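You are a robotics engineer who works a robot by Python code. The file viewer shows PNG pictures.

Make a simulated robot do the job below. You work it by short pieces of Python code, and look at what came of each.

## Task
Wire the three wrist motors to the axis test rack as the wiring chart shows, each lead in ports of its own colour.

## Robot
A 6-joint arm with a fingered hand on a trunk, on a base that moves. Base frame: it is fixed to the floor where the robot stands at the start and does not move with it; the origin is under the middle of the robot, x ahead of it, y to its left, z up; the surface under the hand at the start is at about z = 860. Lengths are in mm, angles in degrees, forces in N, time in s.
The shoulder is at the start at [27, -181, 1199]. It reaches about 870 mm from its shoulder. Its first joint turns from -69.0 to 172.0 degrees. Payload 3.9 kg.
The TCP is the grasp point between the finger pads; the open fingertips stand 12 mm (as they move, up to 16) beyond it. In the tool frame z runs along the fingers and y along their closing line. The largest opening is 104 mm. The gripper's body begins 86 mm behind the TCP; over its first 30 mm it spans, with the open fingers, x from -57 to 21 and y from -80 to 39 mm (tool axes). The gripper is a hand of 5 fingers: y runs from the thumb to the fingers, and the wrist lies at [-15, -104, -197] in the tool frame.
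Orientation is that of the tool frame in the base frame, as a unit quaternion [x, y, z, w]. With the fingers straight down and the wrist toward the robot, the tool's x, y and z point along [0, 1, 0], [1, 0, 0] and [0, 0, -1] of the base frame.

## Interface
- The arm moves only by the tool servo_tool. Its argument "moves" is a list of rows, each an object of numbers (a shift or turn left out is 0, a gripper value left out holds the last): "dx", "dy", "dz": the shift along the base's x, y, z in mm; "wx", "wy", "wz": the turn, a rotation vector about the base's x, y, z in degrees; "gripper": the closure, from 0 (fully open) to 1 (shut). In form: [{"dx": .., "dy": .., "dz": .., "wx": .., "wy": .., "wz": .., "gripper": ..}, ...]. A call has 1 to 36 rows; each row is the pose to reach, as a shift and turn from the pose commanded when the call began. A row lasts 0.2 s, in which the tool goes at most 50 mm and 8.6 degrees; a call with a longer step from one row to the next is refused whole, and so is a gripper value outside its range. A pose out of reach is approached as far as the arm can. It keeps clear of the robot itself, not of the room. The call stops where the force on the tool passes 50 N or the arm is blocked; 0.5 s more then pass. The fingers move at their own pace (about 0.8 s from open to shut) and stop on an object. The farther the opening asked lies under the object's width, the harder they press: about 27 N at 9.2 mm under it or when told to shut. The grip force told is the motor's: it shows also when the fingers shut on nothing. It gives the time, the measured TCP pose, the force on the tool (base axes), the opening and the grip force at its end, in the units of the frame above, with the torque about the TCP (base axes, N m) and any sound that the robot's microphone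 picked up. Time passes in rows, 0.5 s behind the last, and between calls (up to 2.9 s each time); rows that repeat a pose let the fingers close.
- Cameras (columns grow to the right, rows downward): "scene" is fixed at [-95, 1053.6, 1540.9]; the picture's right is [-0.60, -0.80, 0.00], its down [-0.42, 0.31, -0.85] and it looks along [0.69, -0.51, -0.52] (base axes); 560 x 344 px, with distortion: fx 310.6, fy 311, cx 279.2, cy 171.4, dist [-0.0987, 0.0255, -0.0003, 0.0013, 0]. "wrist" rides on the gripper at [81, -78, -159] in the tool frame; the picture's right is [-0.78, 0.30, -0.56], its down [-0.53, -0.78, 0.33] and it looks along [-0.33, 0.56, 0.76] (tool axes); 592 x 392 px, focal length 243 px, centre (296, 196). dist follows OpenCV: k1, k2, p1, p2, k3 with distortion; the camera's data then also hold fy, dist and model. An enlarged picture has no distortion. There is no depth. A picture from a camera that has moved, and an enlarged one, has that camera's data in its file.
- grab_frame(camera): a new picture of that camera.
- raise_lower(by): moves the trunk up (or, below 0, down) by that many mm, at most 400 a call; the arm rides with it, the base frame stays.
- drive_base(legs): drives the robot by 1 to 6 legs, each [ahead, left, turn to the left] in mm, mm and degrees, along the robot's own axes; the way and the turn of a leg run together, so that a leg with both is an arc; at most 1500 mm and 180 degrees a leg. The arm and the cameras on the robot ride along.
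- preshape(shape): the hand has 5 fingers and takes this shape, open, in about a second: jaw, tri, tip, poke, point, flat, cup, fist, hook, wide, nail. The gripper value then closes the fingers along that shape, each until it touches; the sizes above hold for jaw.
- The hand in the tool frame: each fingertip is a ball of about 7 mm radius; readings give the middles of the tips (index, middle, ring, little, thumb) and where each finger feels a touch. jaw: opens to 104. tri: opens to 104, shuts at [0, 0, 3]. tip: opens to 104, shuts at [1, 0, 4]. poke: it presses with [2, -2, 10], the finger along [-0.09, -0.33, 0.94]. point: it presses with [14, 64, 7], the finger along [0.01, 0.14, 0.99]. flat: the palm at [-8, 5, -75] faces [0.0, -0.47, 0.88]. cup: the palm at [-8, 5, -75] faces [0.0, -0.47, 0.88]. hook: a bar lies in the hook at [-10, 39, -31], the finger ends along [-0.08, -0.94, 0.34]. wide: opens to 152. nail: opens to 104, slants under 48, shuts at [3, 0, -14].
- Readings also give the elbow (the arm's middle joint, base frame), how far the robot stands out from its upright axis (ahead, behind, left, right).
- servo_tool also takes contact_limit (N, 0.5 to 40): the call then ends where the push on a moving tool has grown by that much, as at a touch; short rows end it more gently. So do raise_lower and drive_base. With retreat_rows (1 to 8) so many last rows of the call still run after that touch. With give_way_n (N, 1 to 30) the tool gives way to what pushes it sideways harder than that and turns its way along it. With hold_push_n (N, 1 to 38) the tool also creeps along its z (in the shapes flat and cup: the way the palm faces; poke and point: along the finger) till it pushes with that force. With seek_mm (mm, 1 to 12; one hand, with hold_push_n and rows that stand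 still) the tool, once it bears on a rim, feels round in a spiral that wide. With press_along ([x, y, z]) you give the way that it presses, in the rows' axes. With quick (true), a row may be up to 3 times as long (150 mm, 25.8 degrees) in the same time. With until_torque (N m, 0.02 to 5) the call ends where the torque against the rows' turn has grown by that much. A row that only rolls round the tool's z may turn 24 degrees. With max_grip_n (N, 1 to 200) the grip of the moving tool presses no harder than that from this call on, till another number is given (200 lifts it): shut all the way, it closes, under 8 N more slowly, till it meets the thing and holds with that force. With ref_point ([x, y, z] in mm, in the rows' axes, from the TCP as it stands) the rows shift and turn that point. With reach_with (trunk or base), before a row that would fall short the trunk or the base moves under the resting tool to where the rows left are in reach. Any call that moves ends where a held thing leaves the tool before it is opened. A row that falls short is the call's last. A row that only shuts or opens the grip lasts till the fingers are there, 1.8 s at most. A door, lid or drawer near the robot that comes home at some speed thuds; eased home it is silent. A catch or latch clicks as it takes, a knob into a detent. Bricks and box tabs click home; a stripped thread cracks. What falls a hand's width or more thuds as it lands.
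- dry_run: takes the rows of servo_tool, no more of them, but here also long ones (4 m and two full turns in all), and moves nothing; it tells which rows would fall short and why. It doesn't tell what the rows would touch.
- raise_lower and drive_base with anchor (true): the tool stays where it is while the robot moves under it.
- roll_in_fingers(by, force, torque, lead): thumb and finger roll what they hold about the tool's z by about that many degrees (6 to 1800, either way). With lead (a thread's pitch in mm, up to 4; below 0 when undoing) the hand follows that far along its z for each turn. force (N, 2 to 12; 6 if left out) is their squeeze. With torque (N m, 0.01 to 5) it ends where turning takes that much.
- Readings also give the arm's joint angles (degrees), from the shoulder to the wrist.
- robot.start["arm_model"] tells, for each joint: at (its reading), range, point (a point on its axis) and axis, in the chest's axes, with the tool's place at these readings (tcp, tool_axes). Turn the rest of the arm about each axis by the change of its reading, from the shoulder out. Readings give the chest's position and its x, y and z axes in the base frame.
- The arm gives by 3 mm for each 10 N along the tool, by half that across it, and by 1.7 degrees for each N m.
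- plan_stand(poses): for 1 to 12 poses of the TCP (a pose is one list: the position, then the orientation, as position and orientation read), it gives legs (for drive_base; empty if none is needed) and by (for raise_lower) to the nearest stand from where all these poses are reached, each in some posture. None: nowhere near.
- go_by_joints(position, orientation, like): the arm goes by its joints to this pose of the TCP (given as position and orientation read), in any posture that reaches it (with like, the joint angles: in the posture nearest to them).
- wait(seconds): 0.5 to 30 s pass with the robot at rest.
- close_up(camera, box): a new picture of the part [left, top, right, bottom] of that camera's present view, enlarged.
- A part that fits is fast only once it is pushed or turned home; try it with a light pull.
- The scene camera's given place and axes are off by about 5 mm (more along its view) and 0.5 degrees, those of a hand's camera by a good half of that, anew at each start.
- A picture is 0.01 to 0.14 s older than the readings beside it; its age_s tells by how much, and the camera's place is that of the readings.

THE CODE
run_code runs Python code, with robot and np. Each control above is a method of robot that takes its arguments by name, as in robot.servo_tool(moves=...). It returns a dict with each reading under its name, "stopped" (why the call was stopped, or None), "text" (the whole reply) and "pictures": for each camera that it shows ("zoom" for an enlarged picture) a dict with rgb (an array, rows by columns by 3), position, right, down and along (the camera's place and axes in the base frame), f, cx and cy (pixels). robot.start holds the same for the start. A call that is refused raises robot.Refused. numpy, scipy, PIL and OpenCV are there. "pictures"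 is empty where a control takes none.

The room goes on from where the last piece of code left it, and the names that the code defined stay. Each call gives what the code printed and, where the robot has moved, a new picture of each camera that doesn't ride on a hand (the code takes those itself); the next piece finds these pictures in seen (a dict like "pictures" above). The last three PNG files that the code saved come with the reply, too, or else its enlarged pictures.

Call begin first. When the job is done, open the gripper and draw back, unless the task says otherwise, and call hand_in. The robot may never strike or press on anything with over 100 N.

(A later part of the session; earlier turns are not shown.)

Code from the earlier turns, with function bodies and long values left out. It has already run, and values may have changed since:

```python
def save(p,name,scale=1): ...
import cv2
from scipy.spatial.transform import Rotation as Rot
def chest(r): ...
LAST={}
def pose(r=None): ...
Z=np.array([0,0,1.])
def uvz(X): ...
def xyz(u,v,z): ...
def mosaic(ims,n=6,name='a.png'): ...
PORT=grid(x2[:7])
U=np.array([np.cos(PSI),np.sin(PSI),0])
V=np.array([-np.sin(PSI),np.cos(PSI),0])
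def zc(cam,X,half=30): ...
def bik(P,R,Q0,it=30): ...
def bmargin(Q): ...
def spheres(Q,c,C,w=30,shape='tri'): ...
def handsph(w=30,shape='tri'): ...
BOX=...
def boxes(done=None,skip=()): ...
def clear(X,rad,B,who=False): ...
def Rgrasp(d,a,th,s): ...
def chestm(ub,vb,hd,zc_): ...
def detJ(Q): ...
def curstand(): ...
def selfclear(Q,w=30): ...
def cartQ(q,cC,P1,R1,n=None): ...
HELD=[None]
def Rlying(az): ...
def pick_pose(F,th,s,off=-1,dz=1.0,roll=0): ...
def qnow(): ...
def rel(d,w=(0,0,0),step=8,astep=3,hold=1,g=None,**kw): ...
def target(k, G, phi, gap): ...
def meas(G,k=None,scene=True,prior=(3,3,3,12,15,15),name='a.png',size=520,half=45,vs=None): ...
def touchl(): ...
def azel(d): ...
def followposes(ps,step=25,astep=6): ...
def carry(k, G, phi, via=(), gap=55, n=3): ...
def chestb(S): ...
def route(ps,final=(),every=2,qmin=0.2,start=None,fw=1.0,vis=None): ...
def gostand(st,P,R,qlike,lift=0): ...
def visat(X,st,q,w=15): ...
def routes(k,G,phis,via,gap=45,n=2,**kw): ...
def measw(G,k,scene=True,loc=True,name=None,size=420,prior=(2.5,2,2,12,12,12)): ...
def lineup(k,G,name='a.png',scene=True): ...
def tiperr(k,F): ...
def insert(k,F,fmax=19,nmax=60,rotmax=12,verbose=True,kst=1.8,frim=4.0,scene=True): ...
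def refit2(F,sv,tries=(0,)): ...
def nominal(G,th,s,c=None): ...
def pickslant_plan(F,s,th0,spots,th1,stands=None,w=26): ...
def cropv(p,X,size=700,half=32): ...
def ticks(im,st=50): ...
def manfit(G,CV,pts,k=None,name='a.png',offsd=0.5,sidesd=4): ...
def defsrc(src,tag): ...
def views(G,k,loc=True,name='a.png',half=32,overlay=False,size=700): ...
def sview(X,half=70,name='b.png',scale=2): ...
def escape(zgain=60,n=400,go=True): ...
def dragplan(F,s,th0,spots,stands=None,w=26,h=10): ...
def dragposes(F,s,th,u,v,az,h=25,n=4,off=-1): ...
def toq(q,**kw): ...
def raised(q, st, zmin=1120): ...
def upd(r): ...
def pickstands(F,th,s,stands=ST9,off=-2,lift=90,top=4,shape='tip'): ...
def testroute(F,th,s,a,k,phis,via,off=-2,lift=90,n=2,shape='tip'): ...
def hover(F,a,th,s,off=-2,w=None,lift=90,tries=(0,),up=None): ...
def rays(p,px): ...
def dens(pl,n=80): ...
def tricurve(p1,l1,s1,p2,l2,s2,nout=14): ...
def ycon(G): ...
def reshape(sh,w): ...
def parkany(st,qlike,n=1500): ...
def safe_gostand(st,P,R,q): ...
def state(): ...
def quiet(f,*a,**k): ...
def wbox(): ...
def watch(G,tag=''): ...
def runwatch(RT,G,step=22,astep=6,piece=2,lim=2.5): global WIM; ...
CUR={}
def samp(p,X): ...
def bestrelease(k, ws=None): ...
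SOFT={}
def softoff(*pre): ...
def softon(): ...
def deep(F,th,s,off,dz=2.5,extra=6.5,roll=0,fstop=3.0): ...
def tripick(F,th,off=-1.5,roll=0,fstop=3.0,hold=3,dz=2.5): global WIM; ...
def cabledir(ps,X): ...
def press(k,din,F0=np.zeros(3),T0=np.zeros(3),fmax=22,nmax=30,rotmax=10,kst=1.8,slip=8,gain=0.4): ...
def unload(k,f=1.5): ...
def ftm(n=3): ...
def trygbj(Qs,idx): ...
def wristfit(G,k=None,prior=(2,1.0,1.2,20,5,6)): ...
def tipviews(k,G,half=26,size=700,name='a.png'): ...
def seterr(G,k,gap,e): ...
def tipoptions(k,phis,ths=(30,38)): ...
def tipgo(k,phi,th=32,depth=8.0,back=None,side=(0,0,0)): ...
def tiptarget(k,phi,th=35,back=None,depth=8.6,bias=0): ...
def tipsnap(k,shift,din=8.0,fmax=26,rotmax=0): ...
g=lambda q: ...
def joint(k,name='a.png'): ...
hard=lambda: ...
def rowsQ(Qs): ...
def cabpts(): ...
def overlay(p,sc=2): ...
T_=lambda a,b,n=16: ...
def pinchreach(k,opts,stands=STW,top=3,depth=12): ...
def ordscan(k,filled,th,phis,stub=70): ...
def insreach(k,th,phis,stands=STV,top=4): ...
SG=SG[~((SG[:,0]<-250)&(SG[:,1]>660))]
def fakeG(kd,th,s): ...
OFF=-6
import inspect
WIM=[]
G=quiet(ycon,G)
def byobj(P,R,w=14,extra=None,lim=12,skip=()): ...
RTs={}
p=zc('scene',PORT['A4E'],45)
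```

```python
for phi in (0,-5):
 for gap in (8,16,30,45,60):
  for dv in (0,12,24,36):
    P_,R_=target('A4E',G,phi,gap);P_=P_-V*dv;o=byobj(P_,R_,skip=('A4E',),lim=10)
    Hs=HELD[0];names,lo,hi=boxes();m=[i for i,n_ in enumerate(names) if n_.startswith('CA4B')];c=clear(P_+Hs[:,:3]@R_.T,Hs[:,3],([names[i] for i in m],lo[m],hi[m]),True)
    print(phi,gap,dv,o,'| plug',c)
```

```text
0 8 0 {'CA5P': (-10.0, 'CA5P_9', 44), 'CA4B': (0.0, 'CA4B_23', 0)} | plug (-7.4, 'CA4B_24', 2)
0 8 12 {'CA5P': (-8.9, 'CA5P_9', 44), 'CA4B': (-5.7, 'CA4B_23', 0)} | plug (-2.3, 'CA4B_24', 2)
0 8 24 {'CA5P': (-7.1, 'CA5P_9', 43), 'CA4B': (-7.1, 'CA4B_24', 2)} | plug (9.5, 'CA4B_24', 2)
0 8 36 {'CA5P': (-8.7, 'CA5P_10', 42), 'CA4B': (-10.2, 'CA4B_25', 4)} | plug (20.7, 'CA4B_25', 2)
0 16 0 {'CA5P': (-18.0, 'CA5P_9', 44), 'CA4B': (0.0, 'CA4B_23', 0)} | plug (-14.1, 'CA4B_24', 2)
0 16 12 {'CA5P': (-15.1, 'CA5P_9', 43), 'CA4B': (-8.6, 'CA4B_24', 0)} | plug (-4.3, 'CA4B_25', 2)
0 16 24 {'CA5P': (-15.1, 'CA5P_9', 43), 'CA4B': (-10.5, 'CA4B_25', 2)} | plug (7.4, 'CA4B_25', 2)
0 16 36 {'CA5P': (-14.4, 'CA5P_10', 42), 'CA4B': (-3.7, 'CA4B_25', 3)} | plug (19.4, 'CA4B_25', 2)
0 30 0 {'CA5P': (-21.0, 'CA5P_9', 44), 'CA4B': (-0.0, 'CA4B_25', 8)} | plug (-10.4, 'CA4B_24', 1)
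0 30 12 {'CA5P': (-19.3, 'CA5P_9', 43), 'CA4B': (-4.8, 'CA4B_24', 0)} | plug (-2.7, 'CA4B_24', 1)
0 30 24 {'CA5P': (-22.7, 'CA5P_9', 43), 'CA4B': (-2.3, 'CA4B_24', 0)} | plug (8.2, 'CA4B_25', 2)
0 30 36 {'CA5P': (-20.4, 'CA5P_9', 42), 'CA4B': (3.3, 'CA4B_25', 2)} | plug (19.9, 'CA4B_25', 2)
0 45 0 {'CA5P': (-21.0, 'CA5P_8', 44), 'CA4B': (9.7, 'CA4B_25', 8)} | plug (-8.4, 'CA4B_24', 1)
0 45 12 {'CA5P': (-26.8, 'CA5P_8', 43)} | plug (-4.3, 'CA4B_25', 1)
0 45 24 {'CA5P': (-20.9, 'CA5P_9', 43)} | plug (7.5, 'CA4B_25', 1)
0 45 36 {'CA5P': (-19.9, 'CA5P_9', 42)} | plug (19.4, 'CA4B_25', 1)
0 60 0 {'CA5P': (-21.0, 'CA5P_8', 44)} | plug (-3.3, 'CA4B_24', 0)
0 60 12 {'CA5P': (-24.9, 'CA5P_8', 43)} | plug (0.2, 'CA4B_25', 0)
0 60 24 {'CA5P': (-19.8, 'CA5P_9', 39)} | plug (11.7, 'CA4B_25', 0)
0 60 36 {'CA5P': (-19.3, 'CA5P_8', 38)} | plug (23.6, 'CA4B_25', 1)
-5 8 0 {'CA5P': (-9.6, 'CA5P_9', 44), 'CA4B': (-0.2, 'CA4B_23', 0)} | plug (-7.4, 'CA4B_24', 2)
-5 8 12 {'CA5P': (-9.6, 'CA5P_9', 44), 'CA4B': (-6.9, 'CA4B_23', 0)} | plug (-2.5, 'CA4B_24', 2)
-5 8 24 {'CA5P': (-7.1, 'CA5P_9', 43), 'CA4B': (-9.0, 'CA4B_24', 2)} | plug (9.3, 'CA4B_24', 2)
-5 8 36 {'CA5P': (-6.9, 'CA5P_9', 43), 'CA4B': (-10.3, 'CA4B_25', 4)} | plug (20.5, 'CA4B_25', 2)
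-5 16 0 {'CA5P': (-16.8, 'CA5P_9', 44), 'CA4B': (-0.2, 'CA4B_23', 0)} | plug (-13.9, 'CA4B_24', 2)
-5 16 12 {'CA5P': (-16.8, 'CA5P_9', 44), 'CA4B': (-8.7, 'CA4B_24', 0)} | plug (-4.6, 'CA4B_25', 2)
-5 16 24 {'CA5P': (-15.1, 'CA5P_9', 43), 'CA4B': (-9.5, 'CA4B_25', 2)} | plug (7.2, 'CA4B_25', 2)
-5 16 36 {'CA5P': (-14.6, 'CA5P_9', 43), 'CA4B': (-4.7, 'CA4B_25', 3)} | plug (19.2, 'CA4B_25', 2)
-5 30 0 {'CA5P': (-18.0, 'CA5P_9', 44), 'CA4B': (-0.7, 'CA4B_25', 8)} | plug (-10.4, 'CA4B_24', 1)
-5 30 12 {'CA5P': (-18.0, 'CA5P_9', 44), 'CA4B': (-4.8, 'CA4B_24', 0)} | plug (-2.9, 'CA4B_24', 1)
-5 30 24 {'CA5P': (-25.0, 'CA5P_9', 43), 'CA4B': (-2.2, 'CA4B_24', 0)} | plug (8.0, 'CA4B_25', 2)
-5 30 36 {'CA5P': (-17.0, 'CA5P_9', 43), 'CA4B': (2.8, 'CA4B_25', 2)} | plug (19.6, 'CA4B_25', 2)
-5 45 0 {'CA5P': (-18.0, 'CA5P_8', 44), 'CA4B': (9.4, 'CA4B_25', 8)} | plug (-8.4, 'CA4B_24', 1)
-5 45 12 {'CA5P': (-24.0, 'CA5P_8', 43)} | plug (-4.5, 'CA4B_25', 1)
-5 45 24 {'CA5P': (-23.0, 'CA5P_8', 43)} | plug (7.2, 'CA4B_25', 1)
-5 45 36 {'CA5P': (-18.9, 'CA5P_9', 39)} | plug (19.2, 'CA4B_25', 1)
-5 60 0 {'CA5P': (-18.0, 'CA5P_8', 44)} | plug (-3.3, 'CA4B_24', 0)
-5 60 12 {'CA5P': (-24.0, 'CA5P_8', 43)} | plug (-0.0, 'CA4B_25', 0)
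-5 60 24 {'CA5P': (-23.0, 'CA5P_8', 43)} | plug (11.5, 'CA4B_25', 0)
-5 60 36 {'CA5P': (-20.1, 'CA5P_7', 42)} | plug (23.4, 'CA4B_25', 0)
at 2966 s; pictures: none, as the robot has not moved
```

```python
phi=-3
for gap,dv,dz in ((24,36,0),(24,36,20),(24,45,10),(30,36,0),(30,36,25),(18,45,15)):
    P_,R_=target('A4E',G,phi,gap);P_=P_-V*dv;w={}
    for t in np.linspace(0,1,8):
        o=byobj(P_+(-U*100+Z*dz)*t,R_,skip=('A4E',),lim=15)
        for k_,c in o.items():
            if k_ not in w or c[0]<w[k_][0]: w[k_]=c+(round(t,2),)
    print(gap,dv,dz,uvz(P_),w)
H=handsph(14,'tip');P_,R_=target('A4E',G,phi,0);print([(i,np.round(uvz(P_+R_@H[i,:3])).astype(int).tolist(),int(H[i,3])) for i in range(len(H))])
```

```text
24 36 0 [ 553.7  380.8 1015.5] {'CA5P': (-17.3, 'CA5P_9', 42, np.float64(0.0)), 'CA4B': (-1.7, 'CA4B_25', 2, np.float64(0.0))}
24 36 20 [ 553.7  380.8 1015.5] {'CA5P': (-17.3, 'CA5P_9', 42, np.float64(0.0)), 'CA4B': (-1.7, 'CA4B_25', 2, np.float64(0.0))}
24 45 10 [ 553.7  371.8 1015.5] {'CA5P': (-21.5, 'CA5P_9', 42, np.float64(0.14)), 'CA4B': (5.3, 'CA4B_25', 4, np.float64(0.0))}
30 36 0 [ 553.7  380.8 1021.5] {'CA5P': (-17.3, 'CA5P_9', 42, np.float64(0.0)), 'CA4B': (3.0, 'CA4B_25', 2, np.float64(0.0))}
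30 36 25 [ 553.7  380.8 1021.5] {'CA5P': (-17.3, 'CA5P_9', 42, np.float64(0.0)), 'CA4B': (3.0, 'CA4B_25', 2, np.float64(0.0))}
18 45 15 [ 553.7  371.8 1009.5] {'CA5P': (-17.7, 'CA5P_10', 42, np.float64(0.0)), 'CA4B': (-0.4, 'CA4B_25', 4, np.float64(0.0))}
[(0, [557, 431, 990], 7), (1, [552, 435, 994], 7), (2, [546, 440, 998], 8), (3, [535, 443, 1005], 8), (4, [520, 451, 1009], 9), (5, [505, 451, 1012], 10), (6, [493, 447, 1018], 10), (7, [480, 443, 1025], 11), (8, [556, 403, 988], 7), (9, [548, 398, 992], 8), (10, [540, 393, 995], 9), (11, [525, 388, 1001], 10), (12, [507, 382, 1006], 12), (13, [491, 382, 1014], 17), (14, [478, 383, 1021], 17), (15, [466, 383, 1028], 17), (16, [489, 439, 1044], 10), (17, [500, 439, 1037], 9), (18, [512, 439, 1030], 9), (19, [523, 439, 1024], 9), (20, [522, 423, 1021], 8), (21, [509, 408, 1026], 8), (22, [498, 436, 1059], 10), (23, [509, 436, 1052], 9), (24, [521, 437, 1046], 9), (25, [532, 437, 1039], 9), (26, [530, 421, 1035], 8), (27, [517, 406, 1039], 8), (28, [507, 434, 1075], 10), (29, [519, 434, 1069], 9), (30, [530, 434, 1062], 9), (31, [542, 434, 1055], 9), (32, [539, 419, 1050], 8), (33, [525, 404, 1053], 8), (34, [473, 430, 1033], 17), (35, [463, 410, 1038], 19), (36, [454, 389, 1043], 21), (37, [444, 368, 1048], 23), (38, [485, 428, 1053], 17), (39, [474, 407, 1056], 19), (40, [463, 386, 1059], 21), (41, [452, 366, 1062], 23), (42, [497, 425, 1073], 17), (43, [484, 404, 1074], 19), (44, [472, 384, 1075], 21), (45, [460, 364, 1076], 23), (46, [423, 344, 1074], 39), (47, [400, 324, 1084], 40), (48, [361, 342, 989], 27), (49, [375, 337, 1025], 20)]
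at 2966 s; pictures: none, as the robot has not moved
```

```python
def mkps(via,P1,R1,n=2,upto=1.0):
    P0,R0_=pose();pts=[P0]+[xyz(*v) for v in via]+[P1];L=np.r_[0,np.cumsum([np.linalg.norm(b-a) for a,b in zip(pts,pts[1:])])];w=Rot.from_matrix(R1@R0_.T).as_rotvec();out=[]
    for i in range(len(pts)-1):
        for s in np.arange(1,n+1)/n:
            t=min(1,(L[i]+(L[i+1]-L[i])*s)/L[-1]/upto);out.append((pts[i]+(pts[i+1]-pts[i])*s,Rot.from_rotvec(w*t).as_matrix()@R0_))
    return out
k='A4E';phi=-3;P_,R_=target(k,G,phi,30);P_=P_-V*36
ps=mkps([(540,610,975),(445,480,1045),(450,385,1035)],P_,R_,upto=0.8)
for p_,r_ in ps: print(uvz(p_),byobj(p_,r_,lim=30), clear(p_+HELD[0][:,:3]@r_.T,HELD[0][:,3],boxes(),True))
softoff('A4B','A5P')
RT=route(ps,[target(k,G,phi,20),target(k,G,phi,-16)],vis=1)
softon()
```

```text
[585.1 654.7 928. ] {} (54.9, 'table', 1)
[540. 610. 975.] {} (94.2, 'table', 0)
[ 492.5  545.  1010. ] {} (101.1, 'm4', 1)
[ 445.  480. 1045.] {} (78.2, 'plugA4B', 1)
[ 447.5  432.5 1040. ] {} (50.6, 'plugA4B', 1)
[ 450.  385. 1035.] {'CA5P': (29.0, 'CA5P_8', 31)} (48.4, 'plugA4B', 0)
[ 501.9  382.9 1028.2] {'CA5P': (-2.9, 'CA5P_9', 33), 'CA4B': (10.5, 'CA4B_26', 0), 'plugA4B': (28.2, 'plugA4B', 0)} (19.0, 'CA4B_26', 1)
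[ 553.7  380.8 1021.5] {'CA5E': (24.5, 'CA5E_0', 11), 'CA5P': (-17.3, 'CA5P_9', 42), 'CA4B': (3.0, 'CA4B_25', 2)} (19.7, 'CA4B_25', 2)
route 1.28 path 0.69 final 1.10 [(0, [20.0, 575.0, 42.0, 1340.0]), (2, [-200.0, 575.0, 30.0, 1340.0]), (4, [-200.0, 500.0, 30.0, 1340.0])] [ 14.  33.  83.  58. -31. -92.]
at 2966 s; pictures: none, as the robot has not moved
```

```python
def simroute(RT,sw=None,extra=()):
    sw=dict(RT['sw'] if sw is None else sw);st=np.array(curstand());q=qnow();P,R=pose();B=boxes();ps=list(RT['ps'])+list(extra)
    def rep(tag,Qs,cCs):
        o=[];sv=1;mg=99;sc=999
        for q_,cC in zip(Qs,cCs):
            X,rad=spheres(q_[None],*cC);o.append(clear(X[0],rad,B,True))
        Qs=np.array(Qs);print(tag,'arm',min(o),'sv %.2f mg %.0f self %.0f'%(detJ(Qs)[1].min(),bmargin(Qs).min(),selfclear(Qs).min()),Qs[-1].round())
    for i in range(len(ps)+1):
        if i in sw:
            S=np.array(sw[i],float);Qs=[];cs=[]
            for s in np.linspace(0,1,13)[1:]:
                cC=chestm(*(st+(S-st)*s));c,C=cC;Q,e=bik((C.T@(P-c))[None],(C.T@R)[None],q[None],30);q=Q[0];Qs.append(q);cs.append(cC)
                if e[0]>1: print('ik fail')
            st=S;rep('sw%d'%i,Qs,cs)
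        if i<len(ps):
            cC=chestm(*st);Q=cartQ(q,cC,*ps[i])
            if Q is None: print('no path',i);return
            rep(' p%d'%i,list(Q),[cC]*len(Q));q=Q[-1];P,R=ps[i]
ex=[target(k,G,phi,20),target(k,G,phi,-16)]
simroute(RT,extra=ex);print();simroute(RT,RTs[-5]['sw'],ex)
```

```text
sw0 arm (18.8, 'CA5P_8', 6) sv 0.15 mg 27 self 61 [ 35.  27.  49.  71. -76. -31.]
 p0 arm (2.6, 'CA5P_9', 9) sv 0.16 mg 27 self 61 [  9.  37.  96.  66. -69. -15.]
 p1 arm (2.6, 'CA5P_9', 9) sv 0.19 mg 21 self 97 [-15.  55. 123.  54. -51.  -1.]
sw2 arm (28.7, 'CA5P_7', 16) sv 0.11 mg 15 self 55 [ 57.  20.  37.  49. -71. -59.]
 p2 arm (22.8, 'CA5P_7', 16) sv 0.11 mg 15 self 58 [ 25.  31.  89.  51. -69. -49.]
 p3 arm (32.1, 'CA5P_8', 18) sv 0.23 mg 30 self 74 [ -3.  53. 114.  50. -43. -41.]
sw4 arm (85.7, 'CA5P_8', 19) sv 0.25 mg 30 self 65 [ 10.  31. 112.  37. -60. -49.]
 p4 arm (85.8, 'CA5P_8', 19) sv 0.30 mg 30 self 65 [ -2.  41. 114.  37. -42. -50.]
 p5 arm (100.5, 'CA5P_8', 19) sv 0.18 mg 30 self 120 [-14.  51. 112.  31. -21. -46.]
 p6 arm (76.5, 'CA5P_9', 19) sv 0.18 mg 32 self 146 [ -1.  47. 102.  49. -26. -68.]
 p7 arm (39.0, 'CA5P_9', 19) sv 0.21 mg 42 self 127 [ 11.  42.  89.  61. -32. -85.]
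 p8 arm (14.6, 'CA5P_9', 19) sv 0.21 mg 55 self 91 [ 14.  35.  88.  54. -34. -85.]
 p9 arm (14.6, 'CA5P_9', 19) sv 0.21 mg 56 self 80 [ 14.  33.  83.  58. -31. -92.]

sw0 arm (73.6, 'CA4B_6', 16) sv 0.12 mg 19 self 48 [ 43.  18.  41.  63. -93. -48.]
 p0 arm (72.7, 'CA5P_6', 16) sv 0.12 mg 19 self 24 [ 17.  30.  91.  72. -89. -37.]
 p1 arm (29.2, 'CA5P_7', 16) sv 0.21 mg 26 self 64 [ -7.  56. 117.  82. -61. -36.]
sw2 arm (29.1, 'CA5P_7', 16) sv 0.24 mg 28 self 36 [ 41.  20.  66.  54. -86. -56.]
 p2 arm (22.9, 'CA5P_7', 16) sv 0.28 mg 29 self 38 [ 18.  36.  99.  65. -73. -56.]
 p3 arm (32.2, 'CA5P_8', 18) sv 0.06 mg 26 self 96 [-20.  79. 118.  77. -18. -53.]
sw4 arm (85.8, 'CA5P_8', 19) sv 0.09 mg 22 self 136 [ -2.  46. 122.  56. -52. -54.]
 p4 arm (85.8, 'CA5P_8', 19) sv 0.17 mg 22 self 136 [-16.  62. 120.  59. -25. -58.]
 p5 arm (100.6, 'CA5P_8', 19) sv 0.04 mg 24 self 159 [-30.  72. 114.  46.   2. -51.]
no path 6
at 2966 s; pictures: none, as the robot has not moved
```

```python
RT1=route(ps[:6],[ps[6]],vis=1,every=1)
if RT1: simroute(dict(RT1,ps=ps),extra=ex)
print();simroute(RT,[(0,(0,725,25,1340)),(2,(-150,650,22,1340)),(3,(-170,560,22,1340))],ex)
```

```text
route 1.10 path 0.48 final 1.53 [(0, [80.0, 800.0, 15.0, 1340.0]), (2, [20.0, 725.0, 15.0, 1340.0]), (3, [-200.0, 725.0, 15.0, 1340.0])] [  20.   51.   72.  101.  -47. -124.]
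sw0 arm (73.6, 'CA4B_6', 16) sv 0.12 mg 19 self 48 [ 43.  18.  41.  63. -93. -48.]
 p0 arm (72.7, 'CA5P_6', 16) sv 0.12 mg 19 self 24 [ 17.  30.  91.  72. -89. -37.]
 p1 arm (29.2, 'CA5P_7', 16) sv 0.21 mg 26 self 64 [ -7.  56. 117.  82. -61. -36.]
sw2 arm (29.1, 'CA5P_7', 16) sv 0.22 mg 28 self 50 [ 14.  28. 107.  61. -85. -38.]
 p2 arm (22.6, 'CA5P_7', 16) sv 0.12 mg 16 self 50 [-17.  65. 128.  67. -42. -34.]
sw3 arm (32.0, 'CA5P_8', 18) sv 0.17 mg 19 self 69 [ 39.  27.  71.  59. -77. -71.]
 p3 arm (32.3, 'CA5P_8', 18) sv 0.30 mg 38 self 71 [ 15.  47.  97.  74. -56. -74.]
 p4 arm (85.9, 'CA5P_8', 19) sv 0.23 mg 47 self 153 [  7.  56.  95.  89. -41. -92.]
 p5 arm (100.6, 'CA5P_8', 19) sv 0.19 mg 49 self 187 [   2.   63.   87.  114.  -34. -122.]
 p6 arm (76.3, 'CA5P_9', 19) sv 0.19 mg 48 self 172 [  20.   51.   72.  101.  -47. -124.]
 p7 arm (38.7, 'CA5P_9', 19) sv 0.14 mg 25 self 153 [  40.   42.   47.   94.  -57. -136.]
 p8 arm (14.4, 'CA5P_9', 19) sv 0.14 mg 25 self 131 [  36.   39.   55.   90.  -53. -130.]
 p9 arm (14.4, 'CA5P_9', 19) sv 0.13 mg 23 self 125 [  39.   37.   45.   94.  -53. -140.]

ik fail
ik fail
ik fail
ik fail
ik fail
ik fail
ik fail
sw0 arm (73.6, 'CA4B_6', 16) sv 0.00 mg 0 self 123 [ 64.  21.  22.  59. -81. -58.]
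 p0 arm (70.9, 'CA5P_8', 9) sv 0.01 mg 0 self 60 [ 24.  30.  78.  69. -84. -36.]
 p1 arm (29.0, 'CA5P_7', 16) sv 0.26 mg 31 self 68 [  1.  50. 109.  75. -65. -31.]
sw2 arm (29.0, 'CA5P_7', 16) sv 0.24 mg 33 self 43 [ 45.  19.  59.  51. -80. -55.]
 p2 arm (22.8, 'CA5P_7', 16) sv 0.24 mg 35 self 42 [ 21.  32.  97.  57. -72. -52.]
sw3 arm (32.2, 'CA5P_8', 18) sv 0.39 mg 39 self -10 [ 30.  16.  89.  41. -76. -54.]
 p3 arm (32.3, 'CA5P_8', 18) sv 0.32 mg 29 self -10 [ 10.  30. 115.  43. -63. -55.]
 p4 arm (85.8, 'CA5P_8', 19) sv 0.29 mg 28 self 60 [ -1.  41. 116.  47. -43. -59.]
 p5 arm (100.6, 'CA5P_8', 19) sv 0.19 mg 28 self 120 [-12.  53. 114.  49. -22. -64.]
 p6 arm (76.5, 'CA5P_9', 19) sv 0.19 mg 30 self 143 [  1.  46. 103.  63. -31. -82.]
 p7 arm (38.9, 'CA5P_9', 19) sv 0.21 mg 41 self 117 [ 14.  40.  90.  69. -37. -96.]
 p8 arm (14.6, 'CA5P_9', 19) sv 0.23 mg 54 self 82 [ 15.  34.  90.  61. -39. -94.]
 p9 arm (14.6, 'CA5P_9', 19) sv 0.23 mg 54 self 72 [  15.   32.   85.   65.  -36. -102.]
at 2966 s; pictures: none, as the robot has not moved
```

```python
RT=dict(RT1,ps=ps,sw=list(RT1['sw'])+[(4,np.array([-170,590,20,1340.]))]);simroute(RT,extra=ex)
G=runpart(RT,G,0,2,step=18,astep=5,piece=1)
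p=robot.close_up(camera='scene',box=[125,165,315,275])['pictures']['zoom'];save(p,'a.png',2)
```

```text
sw0 arm (73.6, 'CA4B_6', 16) sv 0.12 mg 19 self 48 [ 43.  18.  41.  63. -93. -48.]
 p0 arm (72.7, 'CA5P_6', 16) sv 0.12 mg 19 self 24 [ 17.  30.  91.  72. -89. -37.]
 p1 arm (29.2, 'CA5P_7', 16) sv 0.21 mg 26 self 64 [ -7.  56. 117.  82. -61. -36.]
sw2 arm (29.1, 'CA5P_7', 16) sv 0.22 mg 28 self 50 [ 14.  28. 107.  61. -85. -38.]
 p2 arm (22.6, 'CA5P_7', 16) sv 0.12 mg 16 self 50 [-17.  65. 128.  67. -42. -34.]
sw3 arm (32.0, 'CA5P_8', 18) sv 0.17 mg 19 self 69 [ 39.  27.  71.  59. -77. -71.]
 p3 arm (32.3, 'CA5P_8', 18) sv 0.30 mg 38 self 71 [ 15.  47.  97.  74. -56. -74.]
sw4 arm (85.8, 'CA5P_8', 19) sv 0.31 mg 30 self 79 [ 10.  33. 114.  48. -61. -57.]
 p4 arm (85.8, 'CA5P_8', 19) sv 0.28 mg 30 self 79 [ -1.  45. 114.  53. -41. -63.]
 p5 arm (100.6, 'CA5P_8', 19) sv 0.16 mg 30 self 139 [-12.  56. 112.  60. -20. -71.]
 p6 arm (76.5, 'CA5P_9', 19) sv 0.16 mg 32 self 154 [  2.  48. 100.  71. -31. -89.]
 p7 arm (38.9, 'CA5P_9', 19) sv 0.20 mg 44 self 123 [  16.   41.   86.   76.  -39. -102.]
 p8 arm (14.5, 'CA5P_9', 19) sv 0.23 mg 57 self 91 [ 17.  35.  87.  67. -40. -99.]
 p9 arm (14.5, 'CA5P_9', 19) sv 0.23 mg 56 self 80 [  17.   33.   82.   71.  -38. -107.]
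follow: hand 13 arm 73 self 25 sv 0.15 mg 20
  0 ct [ 6.9 -0.7  4.1] th 21 side -3 beyond [-2.6 -0.9] gf 12 F [ 1.  -0.6 -0.8] cost 56
follow: hand 58 arm 29 self 68 sv 0.20 mg 26
  1 ct [ 4.9 -0.4  5.3] th 14 side -3 beyond [0.2 1.5] gf 12 F [ 0.1 -0.2 -0.5] cost 20
at 2978 s; pictures: scene, c.png, a.png
```

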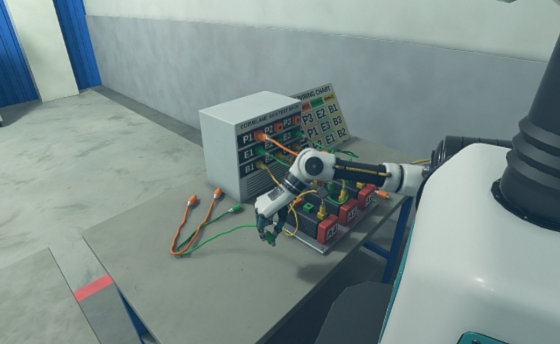

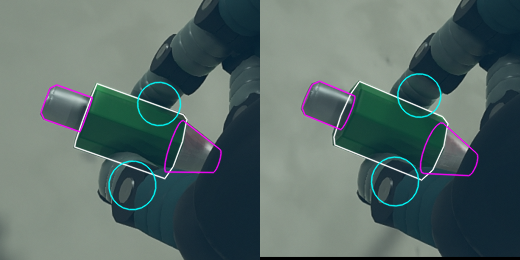

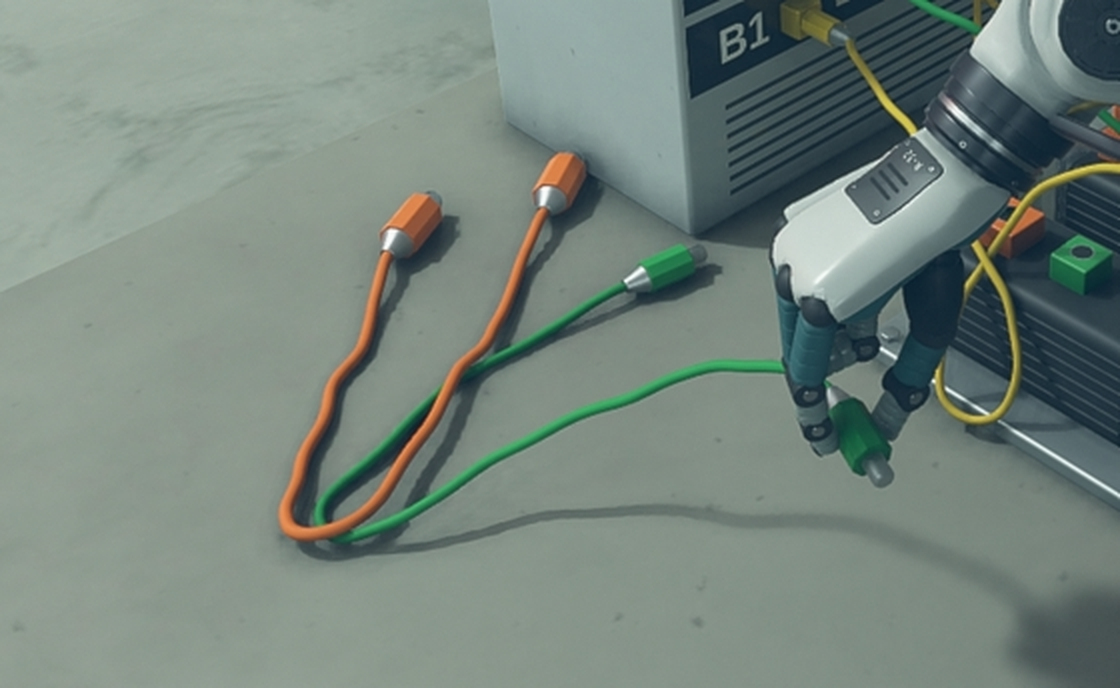

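```python
G=meas(G,None,name=None,scene=True);G=quiet(ycon,G);print(uvz(G['c']),azel(G['R'][:,0]))
def lie(u,v,az,z,th,el=0):
    P,R=pick_pose(dict(kd=G['kd'],c=xyz(u,v,870),R=Rlying(az)),th,1,off=OFF);return P+Z*z,R
ps=[lie(520,660,160,45,14),lie(490,710,155,18,10),lie(460,760,150,14,10),lie(435,810,150,14,10)]
RT=route(ps,every=1);simroute(RT)
```

```text
in hand c [ 5.  -0.6  5. ] theta 11.4 side -5.1 | sd [0.2 0.4 0.6 1.9 0.5 0.4] cost 47
[533.6 611.8 967.2] (162.4, -10.4)
route 1.61 path 0.70 final 1.63 [(1, [-110.0, 800.0, 42.0, 1340.0])] [ -6.  43. 103.  59. -59.  -9.]
 p0 arm (33.3, 'CA5P_7', 16) sv 0.20 mg 25 self 73 [  6.  32. 106.  69. -90. -35.]
sw1 arm (81.7, 'CA5P_7', 16) sv 0.18 mg 28 self 88 [  4.  61.  70.  99. -69. -49.]
 p1 arm (81.8, 'CA5P_7', 16) sv 0.18 mg 46 self 199 [ -7.  59.  88.  88. -54. -33.]
 p2 arm (132.7, 'table', 19) sv 0.23 mg 45 self 176 [-10.  53.  99.  71. -51. -15.]
 p3 arm (132.6, 'table', 19) sv 0.27 mg 41 self 130 [ -6.  43. 103.  59. -59.  -9.]
at 2978 s; pictures: 4013_zoom.png, 4014_zoom.png
```

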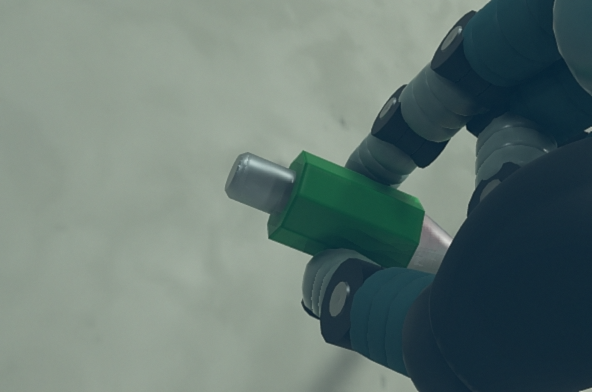

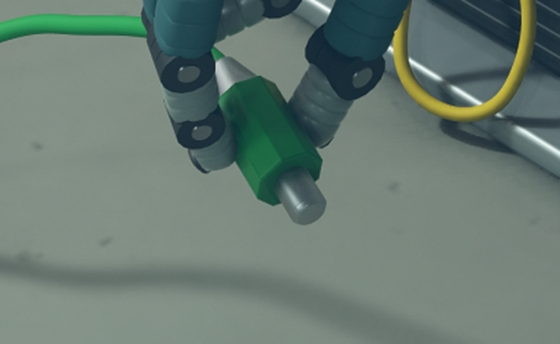

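```python
G=runpart(RT,G,0,4,step=14,astep=4,piece=1)
p=robot.close_up(camera='scene',box=[125,175,335,310])['pictures']['zoom'];save(p,'a.png',2)
```

```text
follow: hand 45 arm 29 self 68 sv 0.20 mg 24
  0 ct [ 5.4 -1.4  3.9] th 14 side -2 beyond [-1.5 -0.1] gf 13 F [-0.4 -0.2  0.4] cost 15
follow: hand 19 arm 83 self 200 sv 0.18 mg 46
  1 ct [ 5.6 -1.3  3.8] th 12 side -2 beyond [-0.6 -0.1] gf 12 F [-0.1  0.  -0.1] cost 19
follow: hand 16 arm 131 self 176 sv 0.22 mg 46
  2 ct [ 5.5 -1.3  3.9] th 12 side -2 beyond [-0.5 -0. ] gf 12 F [-0.2  0.1 -0.1] cost 29
follow: hand 16 arm 133 self 130 sv 0.26 mg 41
  3 ct [ 5.6 -1.3  3.9] th 12 side -2 beyond [-0.5  0. ] gf 12 F [-0.1  0.1 -0.5] cost 16
at 2997 s; pictures: scene, c.png, a.png
```

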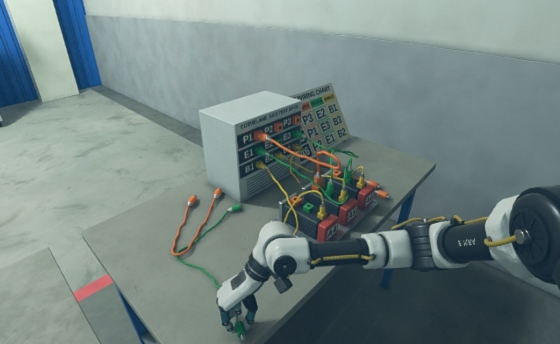

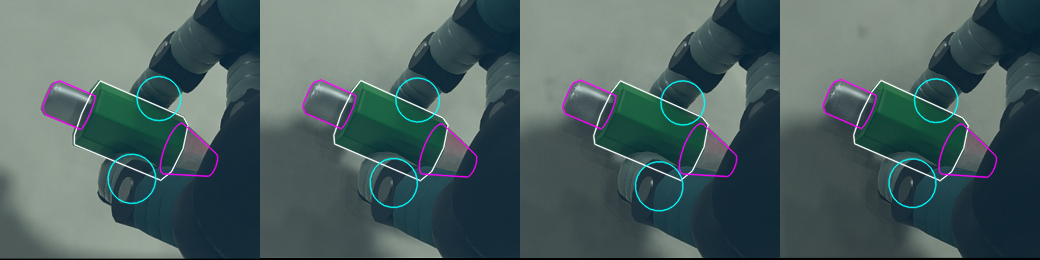

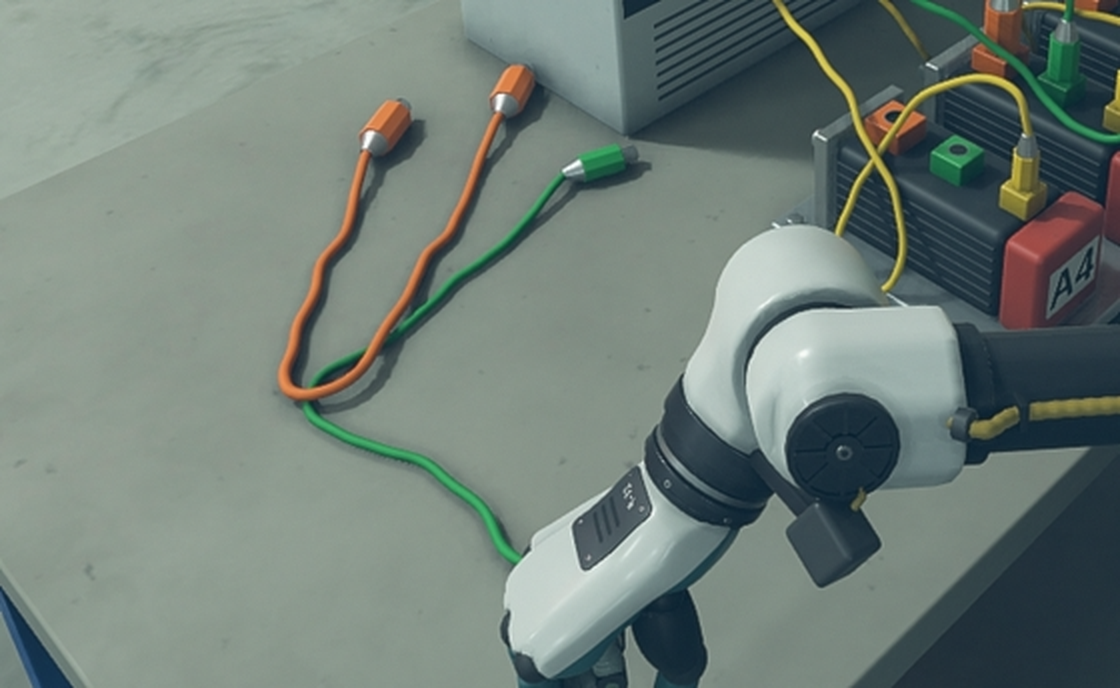

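```python
ps=[lie(420,740,165,14,12),lie(405,670,180,14,12),lie(400,610,195,14,12),lie(405,560,205,14,12),lie(450,600,205,14,12)]
for p_,r_ in ps: print(uvz(p_),byobj(p_,r_,lim=40))
RT=route(ps,every=1);simroute(RT)
```

```text
[426.5 738.3 888.1] {'table': (17.4, 'table', 0)}
[411.7 670.  888.1] {'table': (17.4, 'table', 0)}
[406.5 611.7 888.1] {'table': (17.4, 'table', 0)}
[411.1 562.8 888.1] {'table': (17.4, 'table', 0)}
[456.1 602.8 888.1] {'table': (17.4, 'table', 0)}
route 1.55 path 0.70 final 0.99 [(3, [-40.0, 725.0, 42.0, 1340.0])] [ -9.  60.  92.  99. -82. -73.]
 p0 arm (131.3, 'table', 19) sv 0.22 mg 40 self 133 [-14.  61. 100.  89. -53. -33.]
 p1 arm (107.3, 'CA5P_8', 16) sv 0.16 mg 44 self 186 [-21.  72.  93. 112. -56. -60.]
 p2 arm (69.0, 'CA5P_8', 16) sv 0.15 mg 45 self 222 [-20.  73.  84. 116. -70. -80.]
sw3 arm (66.8, 'CA5P_8', 11) sv 0.12 mg 36 self 158 [-30.  75. 106. 111. -53. -65.]
 p3 arm (40.6, 'CA5P_8', 16) sv 0.11 mg 33 self 158 [-33.  80.  99. 120. -59. -82.]
 p4 arm (40.6, 'CA5P_8', 16) sv 0.11 mg 33 self 189 [ -9.  60.  92.  99. -82. -73.]
at 2997 s; pictures: none, as the robot has not moved
```

```python
ps=[lie(425,740,165,14,12),lie(418,670,180,14,12),lie(416,610,195,14,12),lie(416,555,205,14,12)]
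RT=route(ps,every=1);G=runpart(RT,G,0,4,step=14,astep=4,piece=2)
p=robot.close_up(camera='scene',box=[125,175,335,310])['pictures']['zoom'];save(p,'a.png',2)
```

```text
route 1.46 path 0.70 final 0.76 [] [-11.  68.  71. 109. -87. -94.]
follow: hand 17 arm 107 self 133 sv 0.18 mg 40
  0 ct [ 5.2 -1.2  4.2] th 10 side -3 beyond [-0.  -0.6] gf 12 F [ 0.7 -0.2 -0.9] cost 9
follow: hand 16 arm 38 self 216 sv 0.16 mg 27
  2 ct [ 6.6 -1.4  3.2] th 8 side -4 beyond [-1.4 -1.1] gf 12 F [-0.6  0.3  0.3] cost 11
at 3005 s; pictures: scene, c.png, a.png
```

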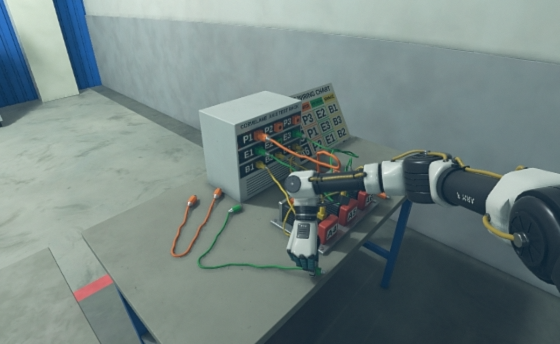

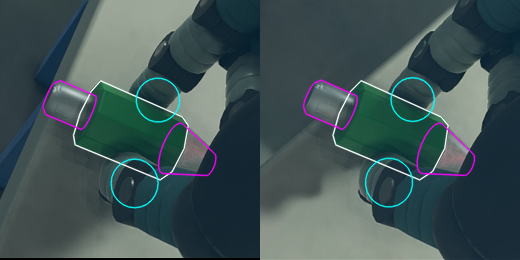

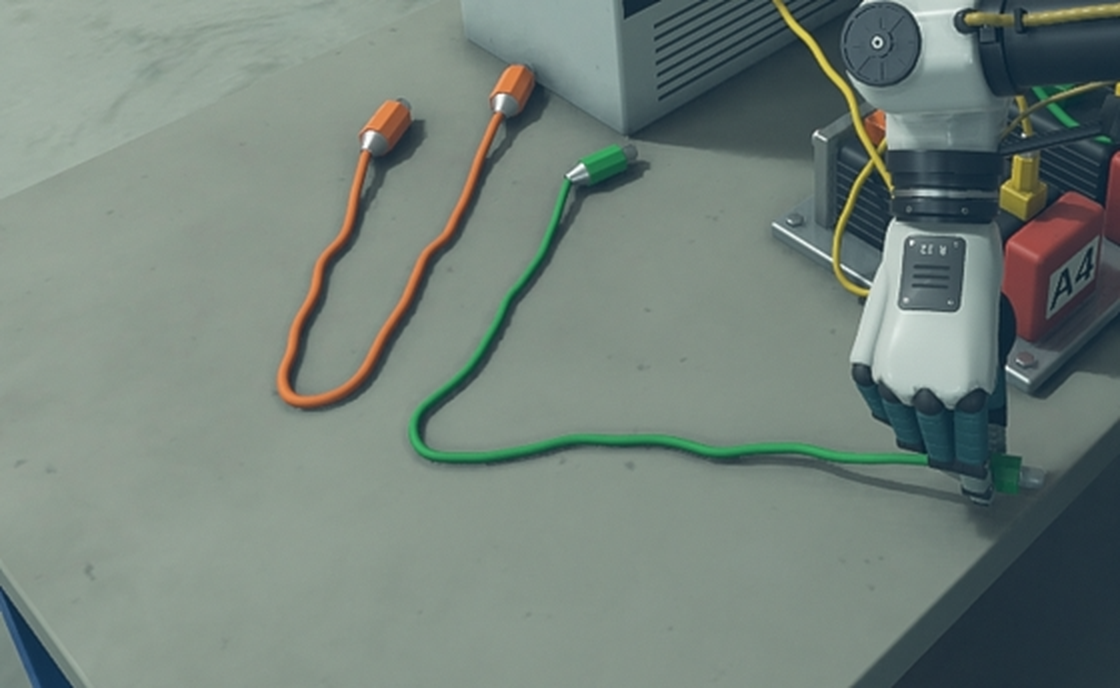

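```python
def orient(az,el,roll,th):
    d=np.cos(np.radians(el))*(U*np.cos(np.radians(az))+V*np.sin(np.radians(az)))+Z*np.sin(np.radians(el))
    h=U*np.cos(np.radians(az))+V*np.sin(np.radians(az));a0=-Z*np.cos(np.radians(el))+h*np.sin(np.radians(el));ah=np.cross(h,-Z)
    a_=a0*np.cos(np.radians(roll))+ah*np.sin(np.radians(roll));return Rgrasp(d,a_,th,1)
print(np.degrees(Rot.from_matrix(orient(270,-90,90,30)@target('A4E',dict(G,Rt=fakeG('E',30,1)['Rt']),0,0)[1].T).magnitude()))
def plan4(th=35):
    L=[((455,595,920),210,0,12),((455,585,970),220,0,45),((455,570,1010),228,-10,80),((455,540,1030),230,-45,90),((455,490,1042),233,-75,90),((452,430,1042),238,-90,90),((455,385,1035),243,-90,90),((505,382,1028),256,-90,90),((553.7,381,1021.5),267,-90,90)]
    return [(xyz(*p),orient(az,el,ro,th)) for p,az,el,ro in L]
ps=[lie(440,585,205,8,10),lie(440,585,205,0,22),lie(440,585,205,0,35)]+plan4()
for p_,r_ in ps: print(uvz(p_),byobj(p_,r_,lim=25))
RT=route(ps[:-1],every=1,vis=1);simroute(dict(RT,ps=ps),extra=ex)
```

```text
8.971010360932713e-15
[446.  587.8 882.1] {'table': (11.3, 'table', 0)}
[446.6 588.1 873.9] {'table': (3.6, 'table', 0)}
[447.3 588.4 873.5] {'table': (3.6, 'table', 8)}
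[455. 595. 920.] {}
[455. 585. 970.] {}
[ 455.  570. 1010.] {}
[ 455.  540. 1030.] {}
[ 455.  490. 1042.] {}
[ 452.  430. 1042.] {}
[ 455.  385. 1035.] {'CA5P': (13.2, 'CA5P_8', 31)}
[ 505.  382. 1028.] {'CA5P': (-6.8, 'CA5P_9', 33), 'CA4B': (8.5, 'CA4B_26', 1)}
[ 553.7  381.  1021.5] {'CA5P': (-23.5, 'CA5P_9', 43), 'CA4B': (1.1, 'CA4B_25', 2)}
route dies at 4
Traceback (most recent call last):
  File "code446", line 11, in <module>
    RT=route(ps[:-1],every=1,vis=1);simroute(dict(RT,ps=ps),extra=ex)
                                             ~~~~^^^^^^^^^^
TypeError: 'NoneType' object is not iterable
at 3005 s; pictures: none, as the robot has not moved
```

```python
q=qnow();cC=chest(LAST)
for p_,r_ in ps[:7]:
    Q=cartQ(q,cC,p_,r_)
    if Q is None: print('none');break
    q=Q[-1];print(q.round(),detJ(Q)[1].min().round(2),selfclear(Q).min().round())
print(SG.min(0),SG.max(0),[np.unique(SG[:,i]).tolist() for i in range(4)])
```

```text
[  1.  61.  67.  99. -92. -92.] 0.15 204.0
[  23.   49.   45.   76. -110.  -95.] 0.1 169.0
none
[-290.   50.  -30. 1200.] [ 125.  800.   42. 1340.] [[-290.0, -200.0, -110.0, -40.0, 20.0, 80.0, 125.0], [50.0, 125.0, 200.0, 275.0, 350.0, 425.0, 500.0, 575.0, 650.0, 725.0, 800.0], [-30.0, -15.0, 0.0, 15.0, 30.0, 42.0], [1200.0, 1270.0, 1340.0]]
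at 3005 s; pictures: none, as the robot has not moved
```

```python
def slerp(Ra,Rb,t): return Rot.from_rotvec(Rot.from_matrix(Rb@Ra.T).as_rotvec()*t).as_matrix()@Ra
RR={}
import time
for az0,(u0,v0) in ((165,(450,640)),(185,(450,640)),(250,(450,600)),(275,(450,600))):
  for az1 in (235,260):
    t0=time.time();th=35
    ps=[lie((416+u0)/2,(555+v0)/2,(205+az0)/2,14,9),lie(u0,v0,az0,6,9),lie(u0,v0,az0,0,22),lie(u0,v0,az0,0,35)]
    L=[((u0+5,v0-10,925),az0+(az1-az0)*.3,0,22),((455,590,975),az0+(az1-az0)*.65,0,50),((455,570,1010),az1,-10,80),((455,540,1030),az1,-45,90),((455,490,1042),az1,-75,90),((452,430,1042),az1,-90,90),((455,385,1035),az1,-90,90),((505,382,1028),(az1+267)/2,-90,90)]
    ps+=[(xyz(*p),orient(az,el,ro,th)) for p,az,el,ro in L]
    print(az0,az1,end=' ');RR[az0,az1]=route(ps,every=1,vis=1)
```

```text
165 235 route dies at 5
165 260 route dies at 5
185 235 route dies at 5
185 260 route dies at 5
250 235 route dies at 1
250 260 route dies at 1
275 235 route dies at 1
275 260 route dies at 1
at 3005 s; pictures: none, as the robot has not moved
```

```python
SS=SG[(SG[:,1]>=425)&(SG[:,3]!=1270)];print(len(SS))
def feas(P,R,S=SS,seeds=([10,45,90,70,-70,-80],[10,45,90,20,-70,-20],[10,45,90,110,-70,-130],[10,45,90,-30,-70,40])):
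    B=boxes();cs,Cs=chestb(S);best=np.full(len(S),-9.);bq=np.zeros((len(S),6))
    for sd in seeds:
        Q2,e=bik(np.einsum('nji,nj->ni',Cs,P-cs),Cs.transpose(0,2,1)@R,np.tile(np.array(sd,float),(len(S),1)),25);d,sv=detJ(Q2);ok=(e<0.5)&(d<0)&(Q2[:,4]<0)
        if ok.any():
            X,rad=spheres(Q2[ok],cs[ok],Cs[ok]);q_=np.full(len(S),-9.);q_[ok]=np.minimum.reduce([bmargin(Q2[ok])/25,clear(X,rad,B)/50,sv[ok]/0.15,selfclear(Q2[ok])/40]);m=q_>best;best[m]=q_[m];bq[m]=Q2[m]
    return best,bq
t0=time.time()
for el,roll in ((0,0),(0,45),(0,90),(-45,0),(-45,45),(-45,90),(-90,90)):
    o=[]
    for az in (180,210,240,270,300):
        b,bq=feas(xyz(455,570,1010),orient(az,el,roll,35),seeds=([10,45,90,70,-70,-80],[10,45,90,20,-70,-20]));j=b.argmax();o.append('%d: %.2f n%d'%(az,b[j],(b>0.3).sum()))
    print(el,roll,o,round(time.time()-t0))
```

```text
420
0 0 ['180: 0.76 n15', '210: 0.83 n3', '240: 0.14 n0', '270: 0.19 n0', '300: 0.10 n0'] 1
0 45 ['180: 0.61 n2', '210: 0.03 n0', '240: 0.24 n0', '270: 0.51 n5', '300: 0.62 n10'] 2
0 90 ['180: -9.00 n0', '210: 0.41 n2', '240: 0.73 n11', '270: 1.15 n17', '300: 1.47 n18'] 3
-45 0 ['180: 1.17 n68', '210: 1.03 n41', '240: 0.82 n17', '270: 0.81 n3', '300: 0.33 n1'] 5
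-45 45 ['180: 1.06 n29', '210: 1.10 n30', '240: 0.96 n32', '270: 0.99 n24', '300: 0.66 n14'] 6
-45 90 ['180: 0.66 n8', '210: 0.83 n19', '240: 1.23 n32', '270: 1.73 n28', '300: 1.93 n43'] 7
-90 90 ['180: 1.10 n25', '210: 1.52 n23', '240: 1.97 n23', '270: 2.01 n46', '300: 1.09 n91'] 9
at 3005 s; pictures: none, as the robot has not moved
```

```python
th=8
for az1 in (235,250):
    L=[((430,565,925),205+(az1-205)*.3,0,20),((440,570,975),205+(az1-205)*.65,-5,48),((445,575,1000),az1,-15,80),((445,580,1000),az1,-45,90),((450,590,990),az1,-70,90),((450,600,970),az1,-90,90),((450,610,935),az1,-90,90),((450,610,896),az1,-90,90)]
    ps=[(xyz(*p),orient(az,el,ro,th)) for p,az,el,ro in L]+[(xyz(450,610,896),orient(az1,-90,90,36))]
    print([byobj(p_,r_,lim=30) for p_,r_ in ps])
    RR[az1]=route(ps,every=1,vis=1)
    if RR[az1]: simroute(RR[az1])
```

```text
[{}, {}, {}, {}, {}, {}, {}, {'table': (22.3, 'table', 5)}, {'table': (25.8, 'table', 0)}]
route 1.37 path 0.67 final 1.72 [(0, [-110.0, 725.0, 42.0, 1340.0]), (1, [-200.0, 800.0, 42.0, 1340.0]), (8, [-200.0, 725.0, 42.0, 1340.0])] [-15.  32.  93. -28. -37.   6.]
sw0 arm (37.0, 'CA5P_7', 16) sv 0.16 mg 27 self 202 [ -3.  60.  78. 100. -88. -83.]
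 p0 arm (37.0, 'CA5P_7', 16) sv 0.17 mg 27 self 202 [ -8.  64. 100.  81. -88. -70.]
sw1 arm (116.7, 'CA5P_7', 16) sv 0.17 mg 14 self 189 [  14.   56.   68.   70. -101.  -95.]
 p1 arm (117.1, 'CA5P_7', 16) sv 0.14 mg 14 self 189 [ -4.  63.  99.  52. -92. -79.]
 p2 arm (197.2, 'CA5P_8', 19) sv 0.12 mg 23 self 162 [-16.  52. 110.   7. -85. -71.]
 p3 arm (190.1, 'table', 19) sv 0.15 mg 30 self 149 [-29.  54. 109. -16. -64. -31.]
 p4 arm (170.6, 'table', 19) sv 0.16 mg 32 self 150 [-34.  54. 102. -39. -50.   7.]
 p5 arm (140.5, 'table', 19) sv 0.20 mg 32 self 152 [-30.  47.  91. -67. -45.  41.]
 p6 arm (113.9, 'table', 19) sv 0.25 mg 36 self 116 [-25.  40.  84. -76. -40.  44.]
 p7 arm (89.1, 'table', 19) sv 0.24 mg 41 self 94 [-21.  36.  75. -87. -38.  53.]
sw8 arm (89.1, 'table', 19) sv 0.23 mg 46 self 43 [-13.  26.  75. -88. -36.  41.]
 p8 arm (89.1, 'table', 19) sv 0.20 mg 49 self 43 [-15.  32.  93. -28. -37.   6.]
[{}, {}, {}, {}, {}, {}, {}, {'table': (22.3, 'table', 5)}, {'table': (25.8, 'table', 0)}]
route 1.42 path 0.60 final 1.43 [(0, [-110.0, 725.0, 42.0, 1340.0]), (8, [-200.0, 650.0, 42.0, 1270.0])] [-12.  34. 108.  -7. -41. -19.]
sw0 arm (37.0, 'CA5P_7', 16) sv 0.16 mg 27 self 202 [ -3.  60.  78. 100. -88. -83.]
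 p0 arm (37.0, 'CA5P_7', 16) sv 0.18 mg 24 self 202 [ -7.  63. 100.  80. -91. -74.]
 p1 arm (118.5, 'CA5P_8', 9) sv 0.11 mg 15 self 166 [ -12.   57.  122.   46. -100.  -72.]
 p2 arm (171.9, 'CA5P_8', 9) sv 0.11 mg 15 self 53 [-22.  35. 127.  -9. -87. -87.]
 p3 arm (194.9, 'table', 19) sv 0.17 mg 16 self 48 [-36.  39. 124. -28. -60. -45.]
 p4 arm (173.0, 'table', 19) sv 0.16 mg 20 self 55 [-42.  45. 115. -52. -45.   3.]
 p5 arm (141.3, 'table', 19) sv 0.17 mg 24 self 87 [-40.  42. 104. -81. -40.  44.]
 p6 arm (115.0, 'table', 19) sv 0.24 mg 26 self 81 [-35.  36.  97. -91. -36.  49.]
 p7 arm (90.3, 'table', 19) sv 0.24 mg 31 self 76 [ -32.   32.   88. -102.  -34.   58.]
sw8 arm (90.1, 'table', 19) sv 0.16 mg 36 self 58 [-14.  29.  90. -77. -26.  26.]
 p8 arm (90.1, 'table', 19) sv 0.14 mg 36 self 52 [-12.  34. 108.  -7. -41. -19.]
at 3005 s; pictures: none, as the robot has not moved
```

```python
RT=RR[250];G=runpart(RT,G,0,6,step=18,astep=5,piece=1)
G=meas(G,None,name=None,scene=True);G=quiet(ycon,G);print(uvz(G['c']),azel(G['R'][:,0]))
p=robot.close_up(camera='scene',box=[170,185,350,300])['pictures']['zoom'];save(p,'a.png',2)
```

```text
follow: hand 17 arm 37 self 207 sv 0.17 mg 24
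  0 ct [ 6.3 -0.4  4.8] th 5 side -1 beyond [0.1 0.7] gf 12 F [-0.1 -1.  -0.3] cost 18
follow: hand 51 arm 119 self 172 sv 0.11 mg 15
  1 ct [ 5.5 -0.6  4.8] th 3 side -1 beyond [0.2 2. ] gf 12 F [-0.2 -0.1 -0.9] cost 30
follow: hand 96 arm 171 self 59 sv 0.09 mg 15
  2 ct [ 5.6 -0.3  4.9] th 1 side -0 beyond [0.5 2.1] gf 12 F [-0.5 -0.  -0.7] cost 36
follow: hand 104 arm 195 self 54 sv 0.15 mg 15
  3 ct [ 6.3 -0.3  3.6] th -4 side -5 beyond [-0.4  1.2] gf 12 F [ 0.3  0.2 -1. ] cost 29
follow: hand 98 arm 173 self 59 sv 0.15 mg 19
  4 ct [ 6.6 -0.8  3.7] th -8 side -5 beyond [0.1 1.7] gf 12 F [-0.3 -0.1 -0.4] cost 67
follow: hand 75 arm 141 self 89 sv 0.16 mg 22
  5 ct [ 6.2 -0.8  5.2] th -14 side -0 beyond [1.9 3.4] gf 12 F [-0.8  0.7 -0.5] cost 65
in hand c [ 6.5 -0.6  4.8] theta -18.1 side -1.7 | sd [0.5 0.5 0.5 2.1 0.6 0.7] cost 64
[452.5 599.3 962.5] (163.8, -63.6)
at 3031 s; pictures: scene, c.png, a.png
```

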